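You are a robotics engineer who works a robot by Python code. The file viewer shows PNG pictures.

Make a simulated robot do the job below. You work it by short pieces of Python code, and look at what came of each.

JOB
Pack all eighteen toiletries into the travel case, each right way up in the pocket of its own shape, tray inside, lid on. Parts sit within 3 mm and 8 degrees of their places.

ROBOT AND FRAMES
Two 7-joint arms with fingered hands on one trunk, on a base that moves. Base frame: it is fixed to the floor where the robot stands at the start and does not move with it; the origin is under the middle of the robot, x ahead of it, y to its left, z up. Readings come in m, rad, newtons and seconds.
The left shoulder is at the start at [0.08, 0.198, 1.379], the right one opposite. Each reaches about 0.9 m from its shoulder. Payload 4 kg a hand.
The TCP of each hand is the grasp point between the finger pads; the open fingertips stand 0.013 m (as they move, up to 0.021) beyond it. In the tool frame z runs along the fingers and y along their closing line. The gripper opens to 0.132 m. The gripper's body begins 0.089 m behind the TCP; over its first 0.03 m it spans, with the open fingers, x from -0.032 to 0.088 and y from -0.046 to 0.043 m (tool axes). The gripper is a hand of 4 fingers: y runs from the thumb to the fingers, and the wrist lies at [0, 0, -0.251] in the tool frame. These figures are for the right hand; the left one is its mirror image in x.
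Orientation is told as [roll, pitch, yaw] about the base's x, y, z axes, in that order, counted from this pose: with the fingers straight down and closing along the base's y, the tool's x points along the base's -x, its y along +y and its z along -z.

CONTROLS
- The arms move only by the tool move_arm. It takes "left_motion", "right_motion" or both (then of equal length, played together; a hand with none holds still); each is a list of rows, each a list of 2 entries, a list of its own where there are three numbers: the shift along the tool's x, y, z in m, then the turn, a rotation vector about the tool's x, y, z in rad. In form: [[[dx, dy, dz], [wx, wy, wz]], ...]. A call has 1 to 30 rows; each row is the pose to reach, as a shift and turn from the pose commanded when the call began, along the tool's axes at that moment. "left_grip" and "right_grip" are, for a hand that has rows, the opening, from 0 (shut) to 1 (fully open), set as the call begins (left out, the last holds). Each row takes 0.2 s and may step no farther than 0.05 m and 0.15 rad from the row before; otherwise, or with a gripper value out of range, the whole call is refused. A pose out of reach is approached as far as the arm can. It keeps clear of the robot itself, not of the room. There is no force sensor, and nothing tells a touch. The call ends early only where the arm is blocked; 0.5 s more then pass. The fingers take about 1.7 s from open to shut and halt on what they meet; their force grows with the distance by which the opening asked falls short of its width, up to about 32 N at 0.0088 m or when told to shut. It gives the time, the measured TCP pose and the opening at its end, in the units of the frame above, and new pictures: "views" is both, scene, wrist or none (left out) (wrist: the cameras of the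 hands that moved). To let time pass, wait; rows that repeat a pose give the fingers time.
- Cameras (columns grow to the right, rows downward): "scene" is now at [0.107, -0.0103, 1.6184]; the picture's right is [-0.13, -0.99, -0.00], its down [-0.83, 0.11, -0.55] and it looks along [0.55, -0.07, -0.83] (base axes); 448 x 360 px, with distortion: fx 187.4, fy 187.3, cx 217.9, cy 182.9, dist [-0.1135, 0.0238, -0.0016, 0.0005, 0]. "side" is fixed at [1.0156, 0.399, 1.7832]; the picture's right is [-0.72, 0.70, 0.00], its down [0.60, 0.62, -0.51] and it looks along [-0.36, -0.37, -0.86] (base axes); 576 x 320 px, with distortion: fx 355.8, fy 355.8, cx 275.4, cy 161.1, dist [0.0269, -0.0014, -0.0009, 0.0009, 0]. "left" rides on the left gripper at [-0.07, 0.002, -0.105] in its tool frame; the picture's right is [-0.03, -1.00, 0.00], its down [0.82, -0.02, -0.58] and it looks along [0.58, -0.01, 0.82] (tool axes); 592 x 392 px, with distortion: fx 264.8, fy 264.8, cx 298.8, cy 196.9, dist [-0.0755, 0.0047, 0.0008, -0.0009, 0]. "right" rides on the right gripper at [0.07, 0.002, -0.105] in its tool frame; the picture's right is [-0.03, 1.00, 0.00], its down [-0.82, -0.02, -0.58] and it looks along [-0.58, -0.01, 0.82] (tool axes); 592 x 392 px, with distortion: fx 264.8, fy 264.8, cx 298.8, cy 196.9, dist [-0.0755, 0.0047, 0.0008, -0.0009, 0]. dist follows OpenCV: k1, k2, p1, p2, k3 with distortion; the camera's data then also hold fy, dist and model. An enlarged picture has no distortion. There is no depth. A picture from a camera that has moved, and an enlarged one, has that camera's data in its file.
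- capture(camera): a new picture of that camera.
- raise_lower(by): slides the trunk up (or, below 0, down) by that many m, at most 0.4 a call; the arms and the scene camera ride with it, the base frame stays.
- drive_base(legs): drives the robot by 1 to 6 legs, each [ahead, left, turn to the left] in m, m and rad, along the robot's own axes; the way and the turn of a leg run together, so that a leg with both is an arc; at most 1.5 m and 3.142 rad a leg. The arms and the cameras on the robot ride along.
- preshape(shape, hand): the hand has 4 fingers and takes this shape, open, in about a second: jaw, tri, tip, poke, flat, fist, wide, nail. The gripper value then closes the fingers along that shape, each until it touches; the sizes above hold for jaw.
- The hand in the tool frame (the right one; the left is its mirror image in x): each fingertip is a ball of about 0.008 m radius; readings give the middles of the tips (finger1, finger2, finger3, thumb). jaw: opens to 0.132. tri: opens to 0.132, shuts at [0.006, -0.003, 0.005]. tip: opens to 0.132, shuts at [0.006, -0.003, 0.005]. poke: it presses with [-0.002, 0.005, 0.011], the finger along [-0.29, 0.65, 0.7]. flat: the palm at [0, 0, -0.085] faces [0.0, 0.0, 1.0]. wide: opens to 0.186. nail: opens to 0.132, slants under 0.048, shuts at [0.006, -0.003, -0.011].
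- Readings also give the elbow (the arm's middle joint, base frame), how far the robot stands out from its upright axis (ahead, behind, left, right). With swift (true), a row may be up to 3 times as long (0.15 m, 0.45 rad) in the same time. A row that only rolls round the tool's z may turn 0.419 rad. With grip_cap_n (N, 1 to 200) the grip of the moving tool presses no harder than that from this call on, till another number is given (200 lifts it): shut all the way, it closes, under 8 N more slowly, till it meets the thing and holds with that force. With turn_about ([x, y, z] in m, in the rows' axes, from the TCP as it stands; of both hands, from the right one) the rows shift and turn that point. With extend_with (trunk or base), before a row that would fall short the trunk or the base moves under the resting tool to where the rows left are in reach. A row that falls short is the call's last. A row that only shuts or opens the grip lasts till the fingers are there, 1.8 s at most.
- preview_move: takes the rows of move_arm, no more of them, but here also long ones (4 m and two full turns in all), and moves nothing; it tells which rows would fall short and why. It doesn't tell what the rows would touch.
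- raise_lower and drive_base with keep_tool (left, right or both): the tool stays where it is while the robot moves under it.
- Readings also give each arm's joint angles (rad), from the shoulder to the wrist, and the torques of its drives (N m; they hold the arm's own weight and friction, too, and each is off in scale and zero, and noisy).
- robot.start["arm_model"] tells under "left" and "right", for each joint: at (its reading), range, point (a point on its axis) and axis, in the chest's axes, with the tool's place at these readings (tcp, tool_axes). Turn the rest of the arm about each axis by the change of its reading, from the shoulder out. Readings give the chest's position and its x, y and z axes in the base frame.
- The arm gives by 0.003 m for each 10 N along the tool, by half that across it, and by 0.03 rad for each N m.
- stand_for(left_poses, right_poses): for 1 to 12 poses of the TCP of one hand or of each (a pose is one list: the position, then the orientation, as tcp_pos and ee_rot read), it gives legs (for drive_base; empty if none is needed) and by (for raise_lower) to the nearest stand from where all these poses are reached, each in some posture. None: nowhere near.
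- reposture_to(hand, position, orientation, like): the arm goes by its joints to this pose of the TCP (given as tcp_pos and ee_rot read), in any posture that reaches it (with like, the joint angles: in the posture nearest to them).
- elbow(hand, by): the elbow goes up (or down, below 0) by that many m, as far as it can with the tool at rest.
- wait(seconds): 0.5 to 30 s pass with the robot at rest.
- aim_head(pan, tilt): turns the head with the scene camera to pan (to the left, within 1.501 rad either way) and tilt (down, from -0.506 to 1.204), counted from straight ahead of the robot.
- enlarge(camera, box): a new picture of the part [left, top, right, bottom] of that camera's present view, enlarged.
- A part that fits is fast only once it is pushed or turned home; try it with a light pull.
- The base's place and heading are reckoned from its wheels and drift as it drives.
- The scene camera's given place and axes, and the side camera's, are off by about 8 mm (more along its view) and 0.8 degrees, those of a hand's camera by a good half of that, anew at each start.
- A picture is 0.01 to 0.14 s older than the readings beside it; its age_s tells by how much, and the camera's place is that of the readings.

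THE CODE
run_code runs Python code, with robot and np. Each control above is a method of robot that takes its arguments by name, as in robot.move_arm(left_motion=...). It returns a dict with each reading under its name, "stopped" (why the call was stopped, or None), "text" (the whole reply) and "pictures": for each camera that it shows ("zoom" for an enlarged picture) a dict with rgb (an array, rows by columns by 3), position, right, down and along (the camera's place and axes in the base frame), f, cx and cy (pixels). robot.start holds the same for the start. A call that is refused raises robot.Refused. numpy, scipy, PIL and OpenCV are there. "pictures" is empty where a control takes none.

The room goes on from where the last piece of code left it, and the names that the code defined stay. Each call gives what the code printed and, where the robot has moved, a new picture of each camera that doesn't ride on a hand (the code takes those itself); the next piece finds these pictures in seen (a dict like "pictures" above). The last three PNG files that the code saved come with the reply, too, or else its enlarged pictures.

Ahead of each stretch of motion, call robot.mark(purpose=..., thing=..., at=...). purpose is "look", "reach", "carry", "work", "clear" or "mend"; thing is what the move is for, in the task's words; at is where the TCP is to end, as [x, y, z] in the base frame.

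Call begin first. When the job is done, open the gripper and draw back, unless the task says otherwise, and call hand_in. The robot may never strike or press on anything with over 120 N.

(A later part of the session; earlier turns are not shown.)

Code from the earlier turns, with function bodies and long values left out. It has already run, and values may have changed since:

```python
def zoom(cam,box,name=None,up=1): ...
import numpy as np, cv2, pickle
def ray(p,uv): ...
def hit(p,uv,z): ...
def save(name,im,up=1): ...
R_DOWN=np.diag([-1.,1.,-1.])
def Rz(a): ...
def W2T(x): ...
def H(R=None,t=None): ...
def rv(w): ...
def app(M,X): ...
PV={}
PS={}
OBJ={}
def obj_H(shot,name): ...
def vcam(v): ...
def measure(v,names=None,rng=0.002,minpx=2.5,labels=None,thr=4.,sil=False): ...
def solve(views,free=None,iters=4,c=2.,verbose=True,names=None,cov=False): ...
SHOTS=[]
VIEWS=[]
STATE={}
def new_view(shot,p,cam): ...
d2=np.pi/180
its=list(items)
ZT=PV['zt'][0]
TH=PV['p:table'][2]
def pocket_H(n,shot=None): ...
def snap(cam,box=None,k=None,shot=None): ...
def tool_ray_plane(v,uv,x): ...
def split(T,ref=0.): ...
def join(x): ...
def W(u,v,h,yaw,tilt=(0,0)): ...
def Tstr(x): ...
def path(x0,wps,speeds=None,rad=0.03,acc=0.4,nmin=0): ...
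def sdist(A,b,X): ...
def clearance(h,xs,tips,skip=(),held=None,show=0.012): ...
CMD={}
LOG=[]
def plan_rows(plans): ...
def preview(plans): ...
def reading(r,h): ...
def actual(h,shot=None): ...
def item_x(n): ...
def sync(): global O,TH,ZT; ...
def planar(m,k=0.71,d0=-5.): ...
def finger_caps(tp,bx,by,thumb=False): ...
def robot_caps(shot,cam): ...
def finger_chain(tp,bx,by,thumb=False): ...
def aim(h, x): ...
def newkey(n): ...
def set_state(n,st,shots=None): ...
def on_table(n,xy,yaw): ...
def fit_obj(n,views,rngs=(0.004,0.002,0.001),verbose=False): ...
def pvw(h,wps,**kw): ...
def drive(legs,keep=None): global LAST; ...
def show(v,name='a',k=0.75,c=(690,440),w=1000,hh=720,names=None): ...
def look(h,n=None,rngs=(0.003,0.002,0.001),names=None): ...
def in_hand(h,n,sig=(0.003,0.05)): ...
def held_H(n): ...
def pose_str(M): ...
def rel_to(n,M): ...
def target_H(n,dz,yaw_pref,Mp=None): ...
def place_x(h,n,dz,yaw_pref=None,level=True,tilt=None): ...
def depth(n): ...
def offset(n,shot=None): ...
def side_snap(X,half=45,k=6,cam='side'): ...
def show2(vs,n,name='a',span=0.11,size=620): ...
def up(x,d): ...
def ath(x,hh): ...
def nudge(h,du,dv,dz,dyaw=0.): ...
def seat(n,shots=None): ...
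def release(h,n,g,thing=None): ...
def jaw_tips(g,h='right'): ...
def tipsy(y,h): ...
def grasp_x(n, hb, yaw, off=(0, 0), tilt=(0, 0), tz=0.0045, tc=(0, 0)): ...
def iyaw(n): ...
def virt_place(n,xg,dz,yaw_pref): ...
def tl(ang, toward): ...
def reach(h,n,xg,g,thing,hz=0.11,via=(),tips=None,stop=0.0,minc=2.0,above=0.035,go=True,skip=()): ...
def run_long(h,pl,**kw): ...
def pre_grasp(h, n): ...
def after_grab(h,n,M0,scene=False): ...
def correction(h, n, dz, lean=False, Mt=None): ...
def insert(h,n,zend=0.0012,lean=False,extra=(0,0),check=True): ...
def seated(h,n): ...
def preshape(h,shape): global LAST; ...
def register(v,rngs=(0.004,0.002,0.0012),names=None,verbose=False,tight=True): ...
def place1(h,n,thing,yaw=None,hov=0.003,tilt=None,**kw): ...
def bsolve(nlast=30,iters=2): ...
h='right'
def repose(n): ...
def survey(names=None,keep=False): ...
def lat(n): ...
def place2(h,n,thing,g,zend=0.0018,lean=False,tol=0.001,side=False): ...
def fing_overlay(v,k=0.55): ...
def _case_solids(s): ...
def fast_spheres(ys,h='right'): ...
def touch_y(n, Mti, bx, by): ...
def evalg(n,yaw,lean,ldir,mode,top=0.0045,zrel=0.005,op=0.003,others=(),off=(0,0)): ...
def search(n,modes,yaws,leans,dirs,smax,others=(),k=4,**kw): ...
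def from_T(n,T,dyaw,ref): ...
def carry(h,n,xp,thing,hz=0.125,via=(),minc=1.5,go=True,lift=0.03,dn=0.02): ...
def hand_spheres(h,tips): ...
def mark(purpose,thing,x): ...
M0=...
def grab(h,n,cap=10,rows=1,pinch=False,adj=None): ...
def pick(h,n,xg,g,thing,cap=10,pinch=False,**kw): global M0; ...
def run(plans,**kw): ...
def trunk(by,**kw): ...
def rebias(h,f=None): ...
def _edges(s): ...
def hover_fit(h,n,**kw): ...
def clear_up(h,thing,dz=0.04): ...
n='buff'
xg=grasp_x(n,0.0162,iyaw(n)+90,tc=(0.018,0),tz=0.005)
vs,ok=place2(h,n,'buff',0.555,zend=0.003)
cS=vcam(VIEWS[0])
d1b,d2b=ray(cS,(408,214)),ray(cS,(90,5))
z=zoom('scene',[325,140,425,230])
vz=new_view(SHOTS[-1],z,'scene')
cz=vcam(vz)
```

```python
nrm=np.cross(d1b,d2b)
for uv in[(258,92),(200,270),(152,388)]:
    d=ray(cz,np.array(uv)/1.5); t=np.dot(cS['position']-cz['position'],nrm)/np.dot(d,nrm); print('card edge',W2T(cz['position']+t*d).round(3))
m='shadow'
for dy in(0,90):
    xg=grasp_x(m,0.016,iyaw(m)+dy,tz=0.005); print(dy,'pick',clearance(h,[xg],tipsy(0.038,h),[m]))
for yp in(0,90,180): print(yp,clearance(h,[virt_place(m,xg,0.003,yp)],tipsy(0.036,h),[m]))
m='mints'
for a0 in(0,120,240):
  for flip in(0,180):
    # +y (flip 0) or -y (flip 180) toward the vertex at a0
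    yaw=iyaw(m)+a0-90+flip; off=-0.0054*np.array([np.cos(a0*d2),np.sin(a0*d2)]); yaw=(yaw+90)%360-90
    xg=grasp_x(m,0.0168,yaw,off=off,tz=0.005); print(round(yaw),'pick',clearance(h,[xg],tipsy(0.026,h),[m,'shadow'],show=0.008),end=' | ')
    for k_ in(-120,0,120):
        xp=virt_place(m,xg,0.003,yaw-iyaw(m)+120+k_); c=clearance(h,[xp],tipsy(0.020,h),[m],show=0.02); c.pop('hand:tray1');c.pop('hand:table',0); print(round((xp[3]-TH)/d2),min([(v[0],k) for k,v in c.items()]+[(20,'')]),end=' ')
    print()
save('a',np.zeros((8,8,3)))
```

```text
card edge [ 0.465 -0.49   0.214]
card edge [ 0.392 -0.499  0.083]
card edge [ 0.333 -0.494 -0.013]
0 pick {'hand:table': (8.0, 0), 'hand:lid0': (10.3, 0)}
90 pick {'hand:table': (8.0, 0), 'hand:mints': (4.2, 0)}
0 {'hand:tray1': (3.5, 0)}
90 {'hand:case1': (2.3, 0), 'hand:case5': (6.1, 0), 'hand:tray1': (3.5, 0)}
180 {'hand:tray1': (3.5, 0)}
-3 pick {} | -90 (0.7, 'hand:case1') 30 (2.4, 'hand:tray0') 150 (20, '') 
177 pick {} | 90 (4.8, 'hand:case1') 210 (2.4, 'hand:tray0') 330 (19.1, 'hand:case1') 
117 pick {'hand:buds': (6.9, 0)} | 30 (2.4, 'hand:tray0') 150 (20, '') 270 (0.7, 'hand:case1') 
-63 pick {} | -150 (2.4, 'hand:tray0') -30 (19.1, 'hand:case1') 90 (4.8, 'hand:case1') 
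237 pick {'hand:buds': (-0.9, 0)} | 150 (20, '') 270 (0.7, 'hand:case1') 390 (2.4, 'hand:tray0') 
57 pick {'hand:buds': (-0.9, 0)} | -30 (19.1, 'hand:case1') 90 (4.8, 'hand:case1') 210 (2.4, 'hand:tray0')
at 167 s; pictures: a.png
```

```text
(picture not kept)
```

```python
n='shadow'; xg=grasp_x(n,0.016,iyaw(n),tz=0.005)
vs,ok=pick(h,n,xg,0.46,'eye shadow',hz=0.072,minc=0)
if ok:
    rebias(h); vs=place1(h,n,'eye shadow',0,hz=0.074,hov=0.004)
show2(vs,n,size=420,span=0.13)
```

```text
rebias [-0.2  0.2 -0.2  0.1  0.5 -0.3] rms 0.43
rows 28 {'hand:buff': (0.1, 0), 'hand:shadow': (7.6, 26)}
right n=28 t=173.3 at [ 0.3287 -0.375   0.021   8.97    0.      0.    ] read-cmd [-0.2  0.2  0.3 -1.1 -2.6 -3.6] w 0.0612 chest 1.3292
[[18.4, 37.8, 5.0], [-17.8, 37.1, 5.0], [-18.9, -38.6, 5.2], [17.6, -39.3, 5.0]]
nz [-0.5 -1.   1.1 -1.8 -3.6  3.5] act-cmd [ 0.1 -0.9 -0.9 -4.6 -1.5 -7.4] item in tool [ 0.4  0.9 20.1]
item edges fit 59 of 68
grasp error [ 0.1 -0.8 -0.7 -2.9 -2.1 -5.2]
right n=8 t=175.7 at [ 0.3284 -0.3744  0.0216  8.97    0.      0.    ] read-cmd [ 0.4  0.2 -1.1 -1.1 -2.6 -3.6] w 0.0416 chest 1.3292
[[18.6, 27.7, 4.9], [-17.4, 28.1, 4.5], [-18.1, -29.2, 5.3], [18.0, -28.9, 4.4]]
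nz [-0.1 -0.4  0.4 -2.4 -1.2  0.6] act-cmd [ 0.5 -0.2 -1.5 -1.6 -0.4 -5.2]
moved by [-0.45  0.57  0.33] mm, rot [ 0.8   1.21 -0.33] deg [0.2 0.2 0.2 9.3 5.8 7.2] n [56, 11]
pad press [3.  2.5 1.8 2. ] ball heights [14.  15.3 15.3 15.3]
rebias [ 0.2 -0.1 -1.   1.3 -1.9  0.3] rms 0.44
[ 0.3792  0.2964  0.0362  0.47   -1.2    -1.2   ]
rows 21 {'held:tray1': (5.3, 20)}
right n=21 t=180.9 at [ 0.3792  0.2964  0.0362  0.47   -1.2    -1.2   ] read-cmd [ 0.8 -0.1 -1.1  3.  -5.  -1.3] w 0.0420 chest 1.3302
solve n=396 params=12 med 0.175 mm p90 0.534 step 0.00008
off u 0.73 v 0.71 z 11.34 mm yaw 0.51 lean u -0.17 v -0.02 deg | sd [ 0.23  0.22  0.3  13.25  5.98  8.97] n [54, 2] act-cmd [ 0.5  0.4 -1.   5.3 -2.4 -5.9]
   in-hand change [ 0.31  0.16 -0.14] mm, rot [0.05 0.19 0.2 ] deg
[ 0.6   0.22 19.87] mm, rot [   0.05 -178.3     1.29] deg
at 181 s; pictures: scene, side, a.png
```

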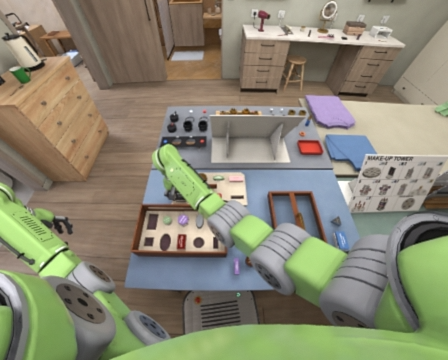

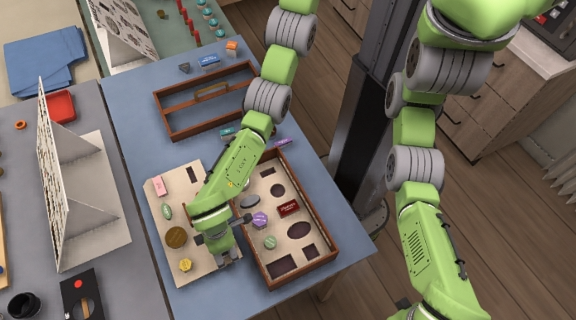

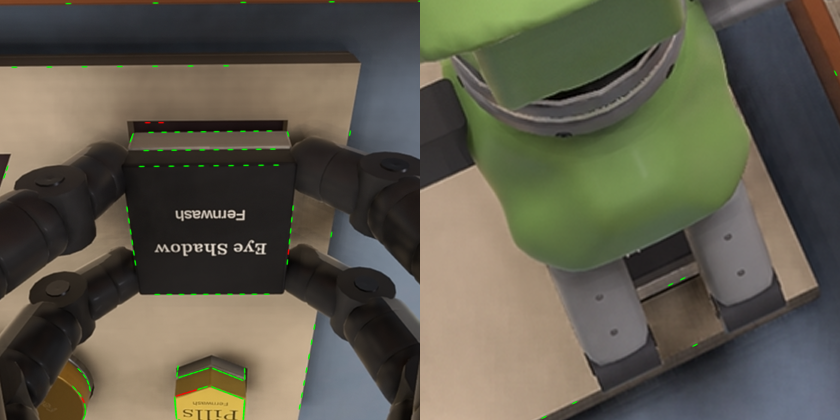

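```python
vq=survey(); 
for w in vs: measure(w,rng=0.001)
vs=hover_fit(h,n); show(vs[0],k=0.6,w=1300,hh=900,c=(660,470)); show2(vq,'buff','b',size=400,span=0.15)
```

```text
case moved [ 0.   -0.05] 0.01
tray moved [-0.47  0.09] 0.09
lenses off u 0.49 v 0.28 z -0.23 mm yaw 1.22 lean u 0.26 v 0.52 deg [49, 30]
eyecream off u 0.05 v 0.34 z 0.23 mm yaw 0.00 lean u -0.57 v 0.09 deg [50, 53]
Traceback (most recent call last):
  File "code91", line 2, in <module>
    vq=survey();
  File "code63", line 16, in survey
    if STATE[m][0]=='on' and (names is None or m in names): fit_obj(m,vs,(0.0015,0.001)); print(m,offset(m),[len(w['obs'].get(m,{'idx':[]})['idx']) for w in vs])
                                                            ~~~~~~~^^^^^^^^^^^^^^^^^^^^^
ValueError: need at least one array to concatenate
at 181 s; pictures: 1337_zoom.png, 1338_zoom.png, 1339_zoom.png
```

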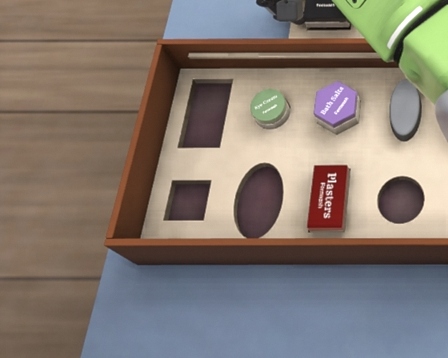

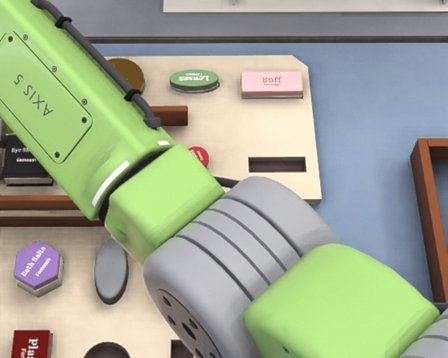

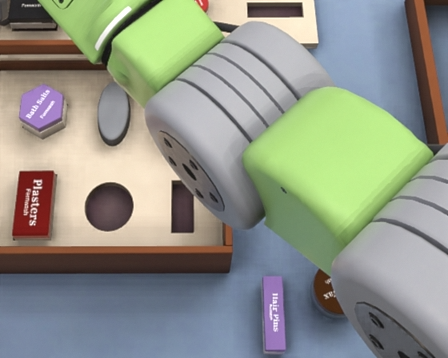

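```python
_fo=fit_obj
def fit_obj(n,views,rngs=(0.004,0.002,0.001),verbose=False):
    try: return _fo(n,views,rngs,verbose)
    except (ValueError,KeyError): return np.full(len(PV[STATE[n][1]]),np.nan)
vq=[w for w in VIEWS[-2:]]
for m in['buff','powder','pumice','plasters','night']: fit_obj(m,vq,(0.0015,0.001)); print(m,offset(m),[len(w['obs'].get(m,{'idx':[]})['idx']) for w in vq])
vs=hover_fit(h,n); kt=STATE['tray'][1]
for w in vq: measure(w,rng=0.001)
solve(vs+vq,free=lambda q:q in(kt,STATE[n][1],SHOTS[-1]['nz'][h],vq[1]['nz'])); print(offset(n))
show2(vq+vs[:1],'buff','b',size=330,span=0.15)
```

```text
buff off u 0.67 v 0.30 z -0.71 mm yaw 0.02 lean u 0.46 v -0.54 deg [51, 51]
powder off u -0.19 v 0.04 z 0.21 mm yaw 0.00 lean u 0.07 v 0.79 deg [44, 0]
pumice off u -0.19 v -0.14 z -1.06 mm yaw 0.28 lean u -0.15 v 0.07 deg [20, 9]
plasters off u -0.73 v -0.16 z -0.53 mm yaw 0.12 lean u -0.01 v -1.43 deg [53, 52]
night off u -0.17 v 0.05 z -0.75 mm yaw 0.00 lean u 1.00 v -0.34 deg [0, 0]
solve n=414 params=12 med 0.105 mm p90 0.460 step 0.00068
off u 1.30 v 0.99 z 11.23 mm yaw 0.00 lean u -0.60 v 0.12 deg | sd [ 0.24  0.22  0.3  13.14  6.54  8.93] n [54, 2] act-cmd [ 0.3  0.7 -1.   3.1 -3.5 -3. ]
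   in-hand change [ 0.16 -0.04 -0.14] mm, rot [-0.03 -0.57 -0.29] deg
solve n=1875 params=21 med 0.094 mm p90 0.380 step 0.00031
off u 1.29 v 0.99 z 11.23 mm yaw 0.00 lean u -0.59 v 0.12 deg
at 181 s; pictures: b.png
```

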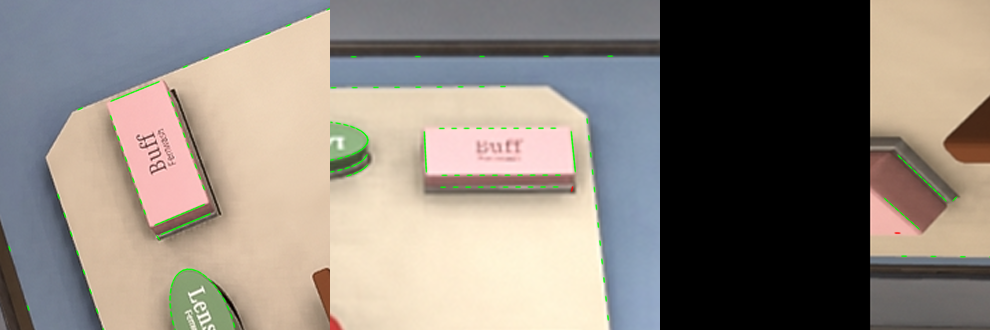

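```python
_hf2=hover_fit
def hover_fit(h,n,**kw):
    if kw.get('side',True) and n in its:
        o='case' if n in OBJ['case'].pk else 'tray'
        w=snap('side',[135,150,255,292] if o=='tray' else [210,140,345,295],4); k0,k=repose(o)
        for rng in(0.003,0.001):
            measure(w,[o],rng=rng); solve([w],free=lambda q:q==k,names=[o],verbose=False,iters=2)
        d=PV[k]-PV[k0]
        if np.abs(d[:2]).max()<0.00025 and abs(d[2])<0.002: set_state(o,('table',k0))
        else: print('!!',o,'moved',(d[:2]*1000).round(2),round(d[2]/d2,2))
    return _hf2(h,n,**kw)
vs,ok=place2(h,n,'eye shadow',0.41,zend=0.0035); show2(vs,n,size=330,span=0.13)
```

```text
right n=1 t=181.4 at [ 0.3779  0.2955  0.0362  0.47   -1.2    -1.2   ] read-cmd [ 1.  -0.  -1.1  3.  -3.1 -1.9] w 0.0420 chest 1.3302
solve n=217 params=12 med 0.090 mm p90 0.485 step 0.00031
off u 0.19 v -1.02 z 11.16 mm yaw 0.03 lean u -0.34 v 0.18 deg | sd [ 0.24  0.23  0.31 13.53  6.26  8.98] n [54] act-cmd [ 0.3 -0.3 -1.1  3.  -3.2 -3.4]
   in-hand change [-0.06 -0.02  0.07] mm, rot [-0.08  0.26  0.03] deg
right n=1 t=181.9 at [ 0.3778  0.2965  0.0357  0.45   -1.2    -1.2   ] read-cmd [ 1.1 -0.1 -0.9  3.5 -5.  -1.3] w 0.0420 chest 1.3302
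solve n=219 params=12 med 0.094 mm p90 0.420 step 0.00007
off u 0.22 v 0.16 z 11.28 mm yaw 0.21 lean u -0.02 v 0.27 deg | sd [ 0.24  0.23  0.3  13.44  6.    9.04] n [54] act-cmd [ 0.6 -0.2 -0.6  3.9 -3.7 -2.5]
   in-hand change [-0.1   0.    0.09] mm, rot [-0.04  0.28  0.16] deg
insert {'hand:tray1': (2.7, 2)}
right n=3 t=182.8 at [ 0.3775  0.2963  0.0279  0.23   -1.2    -1.2   ] read-cmd [ 0.6 -0.3  0.6 -1.7 -3.3  1.5] w 0.0425 chest 1.3303
solve n=171 params=12 med 0.143 mm p90 0.561 step 0.00015
off u -0.59 v -0.30 z 3.85 mm yaw -0.13 lean u -1.03 v 0.56 deg | sd [ 0.34  0.25  0.36 14.15  7.4   9.97] n [45] act-cmd [-0.4 -0.4 -0.   0.8 -0.7 -0. ]
   in-hand change [ 0.34  0.16 -0.26] mm, rot [-0.42 -1.2   0.05] deg
slip [ 0.34  0.16 -0.26] mm, rot [-0.42 -1.2   0.05] deg
right n=1 t=184.0 at [ 0.3775  0.2963  0.0279  0.23   -1.2    -1.2   ] read-cmd [ 0.4 -0.7  0.5 -1.7 -3.3  1.5] w 0.0527 chest 1.3302
[[18.3, 35.8, 4.9], [-18.1, 33.6, 4.8], [-17.8, -34.3, 4.2], [18.9, -33.3, 5.1]]
nz [ 0.7  0.2  0.4  0.1 -1.9  0.2] act-cmd [-0.2 -0.3  0.1 -2.  -4.  -0.3]
SEATED? shadow off u -0.89 v -0.22 z 0.73 mm yaw 0.11 lean u 1.20 v 0.07 deg [54, 0]
at 184 s; pictures: scene, side, a.png
```

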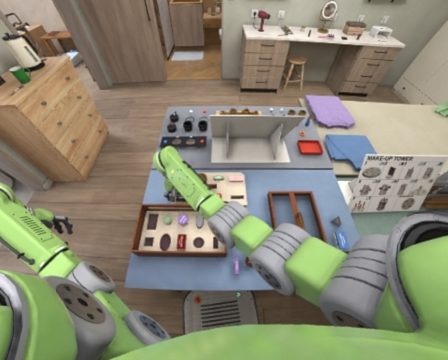

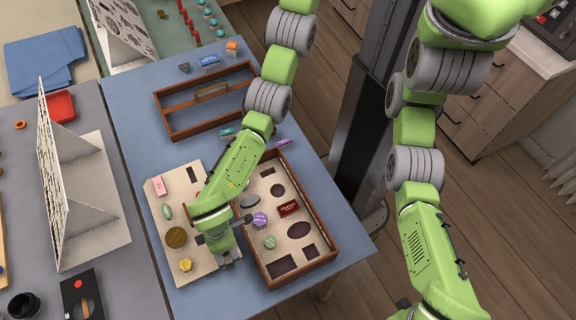

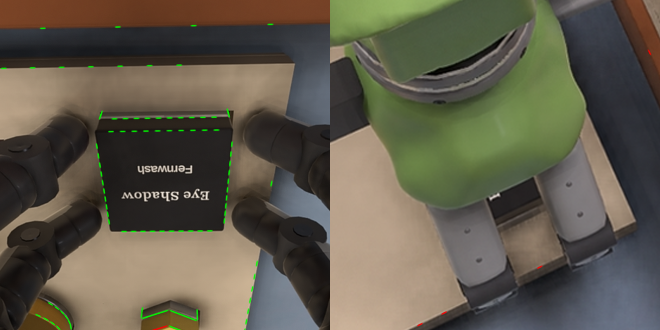

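```python
BIG={}
_corr=correction
def correction(h,n,dz,lean=False,Mt=None):
    x=_corr(h,n,dz,lean,Mt)
    if len(LOG)>1 and LOG[-2][1] is not None and np.linalg.norm(LOG[-1][1][h][:3]-LOG[-2][1][h][:3])>0.04:
        x[:2]+=0.6*(actual(h)-CMD[h])[:2]
    return x
clear_up(h,'eye shadow',0.03)
n='mints'; a0=120; yaw=(iyaw(n)+a0-90+180+90)%360-90; off=-0.0058*np.array([np.cos(a0*d2),np.sin(a0*d2)])
xg=grasp_x(n,0.0166,yaw,off=off,tz=0.005); print(Tstr(xg))
vs,ok=pick(h,n,xg,0.28,'mints',hz=0.076,cap=8,via=[W(0.345,-0.2,0.076,-30)]); show2(vs,n,size=420,span=0.12)
```

```text
right n=3 t=185.0 at [ 0.3775  0.2963  0.0579  0.23   -1.2    -1.2   ] read-cmd [ 1.2  0.7 -0.1 -0.8 -3.6  0.5] w 0.0544 chest 1.3302
[  0.2601  -0.3859   0.0216 -63.1      0.       0.    ]
rebias [ 0.4  0.1 -0.1 -0.6 -0.1 -0.5] rms 0.41
rows 22 {'hand:mints': (5.5, 20)}
right n=22 t=190.4 at [  0.2601  -0.3859   0.0216 -63.1      0.       0.    ] read-cmd [-1.   0.6  0.4 -3.2 -3.  -0.4] w 0.0367 chest 1.3297
[[17.9, 26.6, 4.4], [-18.3, 25.2, 5.4], [-17.9, -26.0, 5.2], [18.3, -26.3, 4.7]]
nz [-1.  -0.4  0.2  1.3 -0.2  0. ] act-cmd [-1.2 -0.5  0.2 -3.2 -3.4  0.8] item in tool [ 0.4 -4.5 21.8]
item edges fit 55 of 61
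grasp error [-1.2 -0.5  0.2 -3.2 -3.2  0.3]
right n=8 t=192.5 at [  0.2609  -0.3852   0.0214 -63.1      0.       0.    ] read-cmd [-0.7  0.5 -0.9 -3.2 -3.  -0.4] w 0.0066 chest 1.3297
[[17.7, 11.1, 4.4], [-18.1, 12.6, 3.5], [-18.1, -8.9, 5.5], [18.7, -8.4, 5.3]]
nz [-0.8 -0.1 -0.6  1.1 -0.2  0.8] act-cmd [-0.6 -0.3 -0.3 -4.  -3.3  0.6]
moved by [0.68 0.56 0.89] mm, rot [-0.12 -0.16 -0.93] deg [ 0.4  0.4  0.4 12.2 12.7 13.8] n [12, 13]
pad press [3.2 1.2 2.8 3.8] ball heights [15.7 16.8 14.9 14.9]
at 192 s; pictures: scene, side, a.png
```

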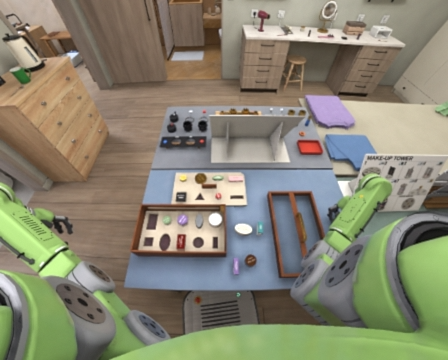

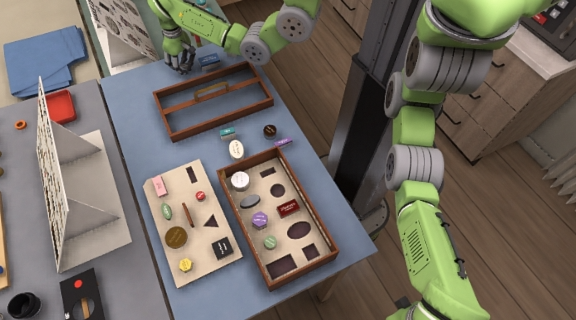

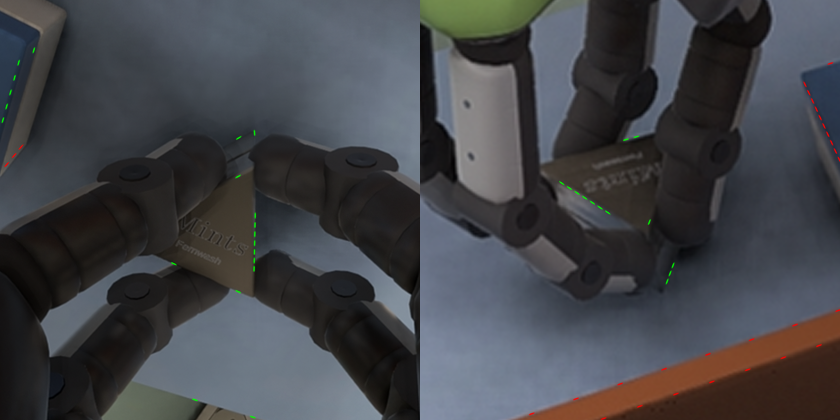

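```python
def finger_caps(tp,bx,by,thumb=False):
    c=finger_chain(tp,bx,by,thumb); return [(c[3],c[2],0.0092),(c[2],c[2],0.0125),(c[2],c[1],0.0112),(c[1],c[1],0.014),(c[1],c[0],0.0135)]
k=STATE[n][1]; PS[k][3:5]=0.008; print(fit_obj(n,vs,(0.0012,0.0008))*1000,pose_str(rel_to(n,M0)),[len(w['obs'][n]['idx']) for w in vs])
rebias(h); xp=place_x(h,n,0.0085+0.004,TH-30*d2); print(Tstr(xp))
carry(h,n,xp,'mints',hz=0.078,via=[W(0.345,-0.2,0.078,-45),W(0.385,0.08,0.078,-35)])
vs=hover_fit(h,n,scene=True); show2(vs,n,size=420,span=0.10)
```

```text
[ 0.3412949   0.24311074  0.37107054  7.24966423  7.17817865 10.18681228] [0.96 0.73 1.11] mm, rot [-0.12  0.08 -0.77] deg [18, 21]
rebias [-0.4  0.  -0.1 -0.1 -0.3 -0.6] rms 0.4
[  0.3828   0.2165   0.0365 -29.13    -0.12     0.05  ]
rows 20 {'held:tray1': (5.3, 19)}
right n=20 t=197.7 at [  0.3828   0.2165   0.0365 -29.13    -0.12     0.05  ] read-cmd [-0.9  0.7  0.1 -0.  -2.   2. ] w 0.0058 chest 1.3336
solve n=707 params=18 med 0.142 mm p90 0.524 step 0.00021
off u -0.17 v -0.25 z 11.44 mm yaw 0.29 lean u -0.89 v 0.46 deg | sd [ 0.44  0.34  0.69 13.44 14.45 10.91] n [19, 0, 3] act-cmd [-0.6  0.5 -0.6 -0.6 -3.2  0.2]
   in-hand change [-0.65 -0.26 -0.47] mm, rot [-0.58  0.67  0.32] deg
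at 198 s; pictures: scene, side, a.png
```

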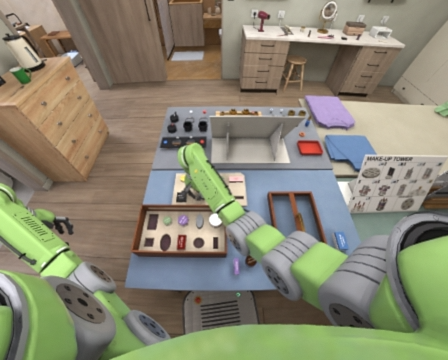

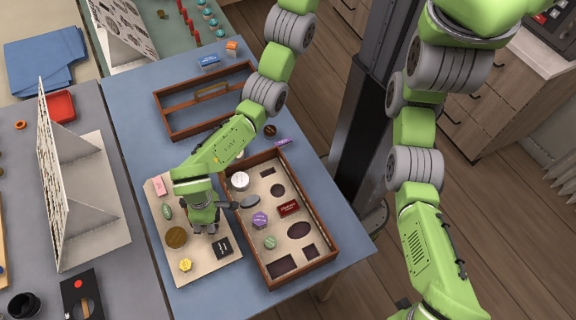

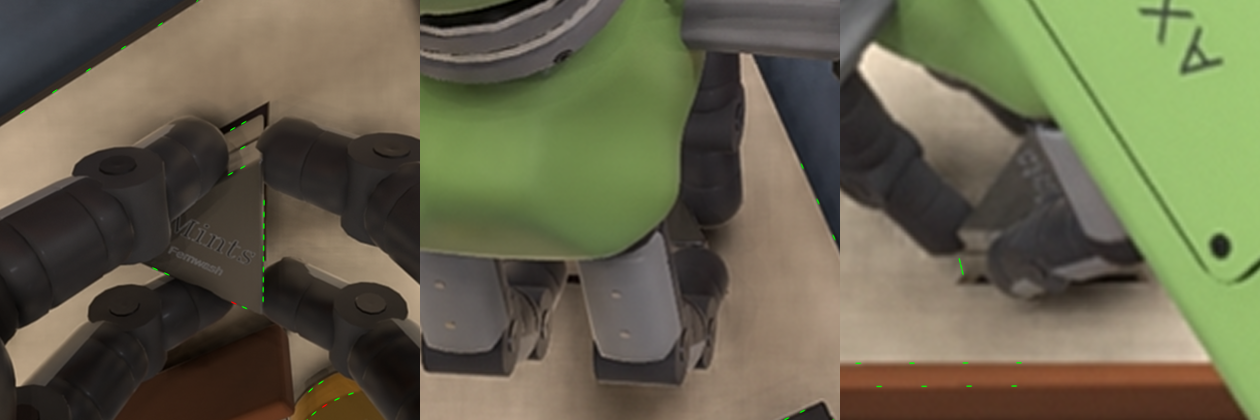

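```python
vs,ok=place2(h,n,'mints',0.21,zend=0.0038); show2(vs,n,size=360,span=0.10)
```

```text
insert {'hand:tray1': (3.5, 2)}
right n=3 t=198.8 at [  0.3825   0.2169   0.0289 -29.42    -0.12     0.05  ] read-cmd [ 0.5 -0.6  0.1  5.1 -2.   2. ] w 0.0070 chest 1.3336
solve n=209 params=12 med 0.093 mm p90 0.629 step 0.00007
off u -0.68 v 0.25 z 5.54 mm yaw -0.09 lean u -1.21 v 0.62 deg | sd [ 0.75  0.51  0.92 15.22 16.62 10.31] n [20] act-cmd [-0.6  0.2  0.2  5.1 -2.2  1.9]
   in-hand change [0.46 0.15 0.91] mm, rot [-0.28  0.38 -0.41] deg
slip [0.46 0.15 0.91] mm, rot [-0.28  0.38 -0.41] deg
right n=1 t=200.2 at [  0.3825   0.2169   0.0289 -29.42    -0.12     0.05  ] read-cmd [ 0.9 -0.9 -0.4  5.1 -2.   2. ] w 0.0297 chest 1.3337
[[18.0, 22.3, 5.6], [-17.9, 21.9, 4.8], [-18.2, -22.2, 5.8], [19.2, -22.4, 5.8]]
nz [ 0.7  0.2 -0.2 -1.1 -1.   0.2] act-cmd [ 0.5 -0.2 -0.2  4.9 -2.   0.5]
SEATED? mints off u 0.03 v 0.48 z -0.22 mm yaw 0.42 lean u -0.83 v 0.57 deg [38, 2]
at 200 s; pictures: scene, side, a.png
```

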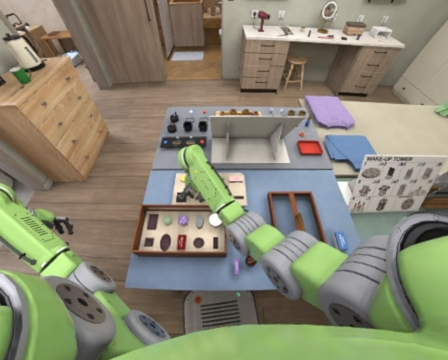

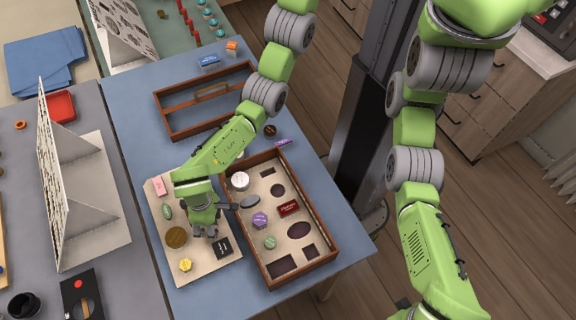

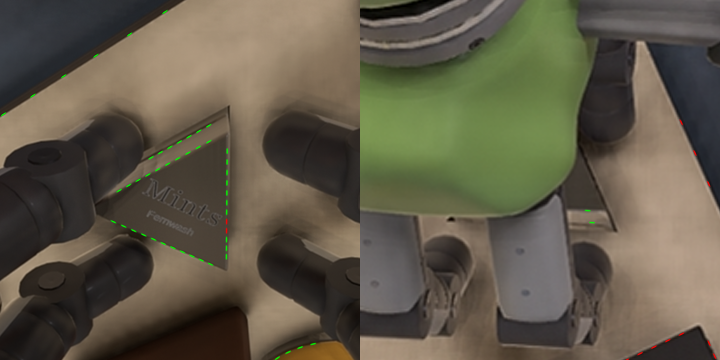

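```python
solve(VIEWS,iters=1); sync(); rebias(h)
n='buds'; a_,b_,h_b,_=PV['s:buds']; print(PV['s:buds']*1000,PV['k:buds']*1000)
eb=evalg(n,90,7.5,180,'4',top=0.0045); print(eb['zs'],eb['ys']); Tb=eb['T']
def buds_M(s,gam,lift):
    # box frame in the pocket frame: short by s, toe down by gam, its underside 'lift' over the near rim
    rim=np.array([-PV['k:buds'][2]/2,0,0.011+lift]); R=rv([0,gam*d2,0])
    return pocket_H('buds')@H(R,rim+R@[PV['k:buds'][2]/2-s,0,0])
for s in[0.018,0.020,0.022,0.024]:
    x=split(buds_M(s,5,0.0007)@Tb,TH+90*d2); print(s,Tstr(x),clearance(h,[up(x,0.06),x],tipsy(0.047,h),[n],show=0.012))
xg=split(obj_H(SHOTS[-1],n)@Tb,TH+88*d2); print(Tstr(xg),clearance(h,[up(xg,0.04),xg],tipsy(0.050,h),[n]))
def push_x(bx,bz,lean,ytip):
    # near fingertips (fingers 1, 2) at bx, bz in the pocket frame (z from the table)
    Mp=pocket_H('buds'); R=Mp[:3,:3]@rv([0,-lean*d2,0])@Rz(90*d2)@R_DOWN
    return split(H(R,app(Mp,[bx,0,bz-0.0083])-R@[0,ytip,0.005]),TH+90*d2)
for lean in(24,28,32):
    x=push_x(-0.039,0.043,lean,0.0465); print(lean,Tstr(x),clearance(h,[x],tipsy(0.0465,h),[n],show=0.015),W2T(app(join(x),[0,0,-0.251])).round(3))
xs=split(buds_M(0.021,5,0.0007)@Tb,TH+90*d2); xe=push_x(-0.039,0.043,28,0.0465)
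PL=[CMD['left'],W(0.07,0.71,0.17,110),W(-0.03,0.74,0.17,120)]
pr=[ath(CMD[h],0.09),W(0.36,-0.2,0.09,40),ath(xg,0.085),xg,ath(xg,0.085),W(0.33,-0.22,0.125,88),W(0.36,0.1,0.125,90),ath(xs,0.125),xs,xe]
print(preview({h:pr}).split('\n')[0]); print(preview({h:pr,'left':[PL[1]]+[PL[2]]*(len(pr)-1)}).split('\n')[0])
save('a',np.zeros((8,8,3)))
```

```text
solve n=37014 params=1168 med 0.102 mm p90 0.383 step 0.01387
rebias [ 0.3 -0.1 -0.1 -0.3  0.3  0.1] rms 0.38
[71.73902445 39.8208191  29.13222155  0.07889796] [ 43.72183691 133.9041263   73.57298679  41.63693029]
[13.1 13.1 24.6 24.6] [44. 44. 44. 44.]
0.018 [ 0.2408  0.4072  0.0422 90.09   -0.78   -2.38  ] {'hand:case1': (-0.3, 1), 'hand:case3': (8.9, 1), 'hand:case5': (-2.4, 1), 'hand:case7': (7.8, 1)}
0.02 [ 0.2388  0.4072  0.0424 90.09   -0.78   -2.38  ] {'hand:case1': (1.6, 1), 'hand:case3': (8.9, 1), 'hand:case5': (-0.6, 1), 'hand:case7': (8.0, 1)}
0.022 [ 0.2368  0.4072  0.0425 90.09   -0.78   -2.38  ] {'hand:case1': (3.6, 1), 'hand:case3': (8.9, 1), 'hand:case5': (1.0, 1), 'hand:case7': (8.2, 1)}
0.024 [ 0.2348  0.4072  0.0427 90.09   -0.78   -2.38  ] {'hand:case1': (5.6, 1), 'hand:case3': (8.9, 1), 'hand:case5': (2.8, 1), 'hand:case7': (8.4, 1)}
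[ 0.1644 -0.3743  0.0238 87.79   -2.62   -7.03  ] {'hand:table': (4.4, 1), 'hand:neroli': (0.4, 1)}
24 [  0.2589   0.4073   0.0665  90.09    -7.47   -22.81  ] {'hand:case1': (-2.1, 0), 'hand:case3': (8.9, 0)} [0.157 0.407 0.296]
28 [  0.2571   0.4073   0.0693  90.09    -8.71   -26.61  ] {'hand:case1': (4.4, 0), 'hand:case3': (8.9, 0)} [0.139 0.407 0.291]
32 [  0.2552   0.4073   0.0719  90.09    -9.96   -30.41  ] {'hand:case1': (10.9, 0), 'hand:case3': (8.7, 0)} [0.122 0.407 0.285]
every row is in reach
every row is in reach
at 200 s; pictures: scene, side, a.png
```

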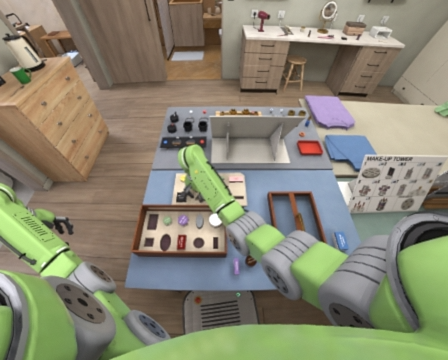

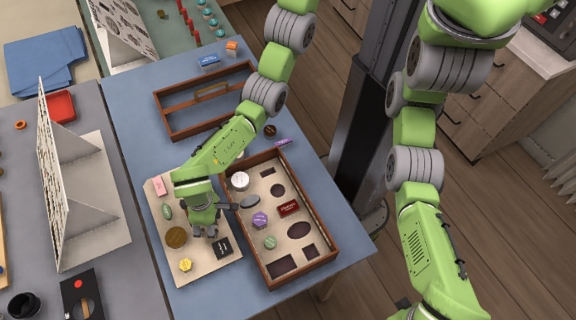

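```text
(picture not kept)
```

```python
import inspect
names=['clear_up','pick','reach','grab','after_grab','place1','place2','place_x','carry','hover_fit','correction','buds_M','push_x','path','run','clearance','evalg','search','grasp_x','from_T','virt_place','pre_grasp','rebias','actual','nudge','look','in_hand','offset','survey']
import dis, types
fs={k:v for k,v in globals().items() if isinstance(v,types.FunctionType)}
out=[]
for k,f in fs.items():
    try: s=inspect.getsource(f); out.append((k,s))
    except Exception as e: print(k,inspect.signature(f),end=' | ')
print()
for k,s in out:
    if k not in names and not s.strip().startswith('def '+k): print('#alias',k)
    if k not in names: print(s)
```

```text
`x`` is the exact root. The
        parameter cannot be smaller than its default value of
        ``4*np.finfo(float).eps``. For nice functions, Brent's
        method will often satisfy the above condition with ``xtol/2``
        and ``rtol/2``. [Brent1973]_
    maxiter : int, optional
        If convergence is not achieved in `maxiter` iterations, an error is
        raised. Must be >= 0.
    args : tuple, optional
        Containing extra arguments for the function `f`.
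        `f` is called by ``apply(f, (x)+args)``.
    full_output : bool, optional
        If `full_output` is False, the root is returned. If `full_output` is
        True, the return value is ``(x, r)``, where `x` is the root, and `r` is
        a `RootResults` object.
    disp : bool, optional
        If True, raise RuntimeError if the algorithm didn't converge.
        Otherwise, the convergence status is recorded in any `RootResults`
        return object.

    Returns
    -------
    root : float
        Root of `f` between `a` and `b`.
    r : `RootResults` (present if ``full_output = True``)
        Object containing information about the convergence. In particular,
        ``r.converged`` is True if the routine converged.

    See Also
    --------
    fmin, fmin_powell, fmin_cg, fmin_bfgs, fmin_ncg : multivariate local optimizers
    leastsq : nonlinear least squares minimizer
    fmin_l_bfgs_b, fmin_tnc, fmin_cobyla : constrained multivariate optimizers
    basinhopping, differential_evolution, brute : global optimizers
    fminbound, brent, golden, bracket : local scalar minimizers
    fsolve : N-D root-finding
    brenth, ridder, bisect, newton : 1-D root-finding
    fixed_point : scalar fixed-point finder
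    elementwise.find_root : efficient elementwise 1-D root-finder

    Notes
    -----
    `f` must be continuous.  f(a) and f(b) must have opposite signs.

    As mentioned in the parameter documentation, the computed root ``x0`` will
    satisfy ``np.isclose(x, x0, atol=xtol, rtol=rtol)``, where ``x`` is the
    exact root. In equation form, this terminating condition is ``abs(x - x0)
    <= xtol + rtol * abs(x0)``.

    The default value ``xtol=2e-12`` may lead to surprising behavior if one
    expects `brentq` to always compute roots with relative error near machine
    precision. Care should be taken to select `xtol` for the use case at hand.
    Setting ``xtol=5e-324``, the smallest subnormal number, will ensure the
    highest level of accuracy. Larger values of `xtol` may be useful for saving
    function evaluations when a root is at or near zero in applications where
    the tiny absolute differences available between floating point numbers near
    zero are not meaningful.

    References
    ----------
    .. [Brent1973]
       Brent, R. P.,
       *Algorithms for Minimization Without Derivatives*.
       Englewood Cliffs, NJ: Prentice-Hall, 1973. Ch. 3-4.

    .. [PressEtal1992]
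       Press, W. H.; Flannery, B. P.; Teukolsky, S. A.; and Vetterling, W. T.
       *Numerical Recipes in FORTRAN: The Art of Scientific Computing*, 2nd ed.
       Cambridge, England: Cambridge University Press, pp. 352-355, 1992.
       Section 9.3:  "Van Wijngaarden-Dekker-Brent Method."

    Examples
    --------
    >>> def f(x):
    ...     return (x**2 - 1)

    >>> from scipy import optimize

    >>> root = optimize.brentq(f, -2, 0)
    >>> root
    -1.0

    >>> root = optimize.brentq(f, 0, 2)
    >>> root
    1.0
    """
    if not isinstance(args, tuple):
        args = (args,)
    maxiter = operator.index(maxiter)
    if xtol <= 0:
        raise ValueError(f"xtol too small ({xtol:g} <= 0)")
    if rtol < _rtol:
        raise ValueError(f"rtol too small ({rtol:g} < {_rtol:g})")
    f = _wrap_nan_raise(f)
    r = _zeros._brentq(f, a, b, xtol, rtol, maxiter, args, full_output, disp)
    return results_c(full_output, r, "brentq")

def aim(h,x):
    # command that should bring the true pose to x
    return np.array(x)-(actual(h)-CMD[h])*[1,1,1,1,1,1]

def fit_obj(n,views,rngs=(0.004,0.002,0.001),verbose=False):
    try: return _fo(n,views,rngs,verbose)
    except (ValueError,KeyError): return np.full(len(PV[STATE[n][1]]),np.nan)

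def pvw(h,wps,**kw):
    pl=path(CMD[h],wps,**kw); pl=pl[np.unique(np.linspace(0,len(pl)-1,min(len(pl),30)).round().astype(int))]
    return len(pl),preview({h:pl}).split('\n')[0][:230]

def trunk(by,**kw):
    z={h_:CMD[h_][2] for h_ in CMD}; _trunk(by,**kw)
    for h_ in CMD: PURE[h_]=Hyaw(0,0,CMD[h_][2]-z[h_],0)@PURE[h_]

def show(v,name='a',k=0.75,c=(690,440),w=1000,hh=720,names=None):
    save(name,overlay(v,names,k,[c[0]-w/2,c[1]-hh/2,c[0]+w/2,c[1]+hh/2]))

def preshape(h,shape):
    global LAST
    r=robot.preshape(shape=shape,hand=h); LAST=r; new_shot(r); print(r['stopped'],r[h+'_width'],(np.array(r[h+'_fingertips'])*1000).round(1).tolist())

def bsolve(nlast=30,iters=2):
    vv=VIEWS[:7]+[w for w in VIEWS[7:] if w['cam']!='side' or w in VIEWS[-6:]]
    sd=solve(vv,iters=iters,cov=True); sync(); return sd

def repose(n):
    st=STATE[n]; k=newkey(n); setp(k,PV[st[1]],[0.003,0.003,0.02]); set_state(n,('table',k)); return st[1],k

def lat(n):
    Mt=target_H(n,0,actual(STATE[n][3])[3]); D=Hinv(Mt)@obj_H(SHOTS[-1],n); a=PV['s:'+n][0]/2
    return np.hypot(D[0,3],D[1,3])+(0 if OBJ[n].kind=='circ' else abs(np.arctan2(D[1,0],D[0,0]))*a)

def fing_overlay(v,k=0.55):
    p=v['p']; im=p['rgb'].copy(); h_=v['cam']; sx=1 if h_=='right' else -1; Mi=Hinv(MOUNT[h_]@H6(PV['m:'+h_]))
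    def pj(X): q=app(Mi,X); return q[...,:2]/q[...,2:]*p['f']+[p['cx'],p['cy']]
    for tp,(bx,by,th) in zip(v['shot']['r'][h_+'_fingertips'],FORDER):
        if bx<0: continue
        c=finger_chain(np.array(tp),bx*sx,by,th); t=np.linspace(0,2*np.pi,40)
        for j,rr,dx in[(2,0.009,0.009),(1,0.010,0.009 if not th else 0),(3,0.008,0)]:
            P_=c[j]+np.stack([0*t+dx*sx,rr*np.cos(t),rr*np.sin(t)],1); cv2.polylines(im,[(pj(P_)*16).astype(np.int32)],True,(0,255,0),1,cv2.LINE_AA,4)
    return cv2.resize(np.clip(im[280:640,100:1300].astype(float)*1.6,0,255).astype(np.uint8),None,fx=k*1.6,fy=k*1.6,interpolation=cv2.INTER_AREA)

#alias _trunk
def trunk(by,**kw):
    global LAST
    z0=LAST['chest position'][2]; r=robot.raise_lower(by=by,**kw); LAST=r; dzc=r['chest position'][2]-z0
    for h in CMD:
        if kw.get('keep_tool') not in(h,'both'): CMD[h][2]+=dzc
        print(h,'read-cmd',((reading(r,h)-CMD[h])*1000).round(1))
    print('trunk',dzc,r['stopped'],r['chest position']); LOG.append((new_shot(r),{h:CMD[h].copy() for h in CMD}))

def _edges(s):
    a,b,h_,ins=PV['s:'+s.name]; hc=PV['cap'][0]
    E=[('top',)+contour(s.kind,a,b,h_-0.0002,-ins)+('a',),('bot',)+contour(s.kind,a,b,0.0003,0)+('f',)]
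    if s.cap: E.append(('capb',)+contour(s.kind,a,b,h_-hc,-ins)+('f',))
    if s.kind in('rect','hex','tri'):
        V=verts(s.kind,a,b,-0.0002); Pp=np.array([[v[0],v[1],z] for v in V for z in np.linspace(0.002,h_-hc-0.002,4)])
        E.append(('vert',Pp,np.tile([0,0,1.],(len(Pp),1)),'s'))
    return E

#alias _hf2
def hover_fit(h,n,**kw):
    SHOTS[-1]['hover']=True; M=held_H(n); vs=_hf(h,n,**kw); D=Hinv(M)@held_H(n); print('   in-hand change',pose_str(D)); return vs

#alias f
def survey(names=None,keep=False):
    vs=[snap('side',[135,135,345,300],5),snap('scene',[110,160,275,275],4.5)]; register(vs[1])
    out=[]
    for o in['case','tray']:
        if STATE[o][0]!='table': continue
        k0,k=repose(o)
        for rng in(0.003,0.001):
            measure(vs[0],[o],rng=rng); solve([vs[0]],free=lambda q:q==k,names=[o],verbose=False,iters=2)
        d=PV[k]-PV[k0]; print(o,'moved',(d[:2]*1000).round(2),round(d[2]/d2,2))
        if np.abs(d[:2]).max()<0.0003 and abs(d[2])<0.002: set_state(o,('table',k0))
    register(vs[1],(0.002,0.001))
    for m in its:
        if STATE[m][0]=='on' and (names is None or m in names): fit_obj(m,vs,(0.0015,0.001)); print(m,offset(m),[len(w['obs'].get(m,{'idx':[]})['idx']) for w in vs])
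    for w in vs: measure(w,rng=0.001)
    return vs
at 200 s; pictures: none, as the robot has not moved
```

```python
from PIL import Image
a=robot.capture(camera='side')['pictures']['side']['rgb']; b=robot.capture(camera='scene')['pictures']['scene']['rgb']
Image.fromarray(a).resize((1152,640),Image.LANCZOS).save('ov_side.png'); Image.fromarray(b).resize((896,720),Image.LANCZOS).save('ov_scene.png')
print(Tstr(CMD['right']),Tstr(CMD['left']))
print({k:STATE[k][0] for k in STATE})
print(PV['s:buds'],PV['k:buds'],OBJ['buds'].kind, PV['s:neroli'],PV['k:neroli'],OBJ['neroli'].kind)
print(Tb,eb)
```

```text
[  0.3824   0.217    0.0287 -29.39    -0.14     0.07  ] [ 0.1292  0.6598  0.1717 90.05    0.      0.    ]
{'lenses': 'on', 'eyecream': 'on', 'balm': 'on', 'salts': 'on', 'pills': 'on', 'pins': 'table', 'wax': 'table', 'soap': 'table', 'floss': 'table', 'buff': 'on', 'plasters': 'on', 'powder': 'on', 'night': 'on', 'pumice': 'on', 'shadow': 'on', 'mints': 'on', 'buds': 'table', 'neroli': 'table', 'case': 'table', 'tray': 'table', 'lid': 'table', 'table': 'table'}
[0.07173902 0.03982082 0.02913222 0.0000789 ] [0.04372184 0.13390413 0.07357299 0.04163693] rect [0.03550944 0.03560502 0.04334936 0.00000237] [-0.04356476  0.13391988  0.0376125   0.03759611] rect
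[[-0.         -0.99144486  0.13052619 -0.00065263]
 [-1.          0.         -0.          0.        ]
 [-0.         -0.13052619 -0.99144486  0.02384629]
 [ 0.          0.          0.          1.        ]] {'c': np.float64(-11.5), 'k': 1, 'slope': np.float64(-9.1), 'zs': array([13.1, 13.1, 24.6, 24.6]), 'ys': array([44., 44., 44., 44.]), 'ft': False, 'T': array([[-0.        , -0.99144486,  0.13052619, -0.00065263],
       [-1.        ,  0.        , -0.        ,  0.        ],
       [-0.        , -0.13052619, -0.99144486,  0.02384629],
       [ 0.        ,  0.        ,  0.        ,  1.        ]]), 'all': {1: np.float64(-11.5), 5: np.float64(-11.4), 7: np.float64(-1.3)}}
at 200 s; pictures: ov_side.png, ov_scene.png
```

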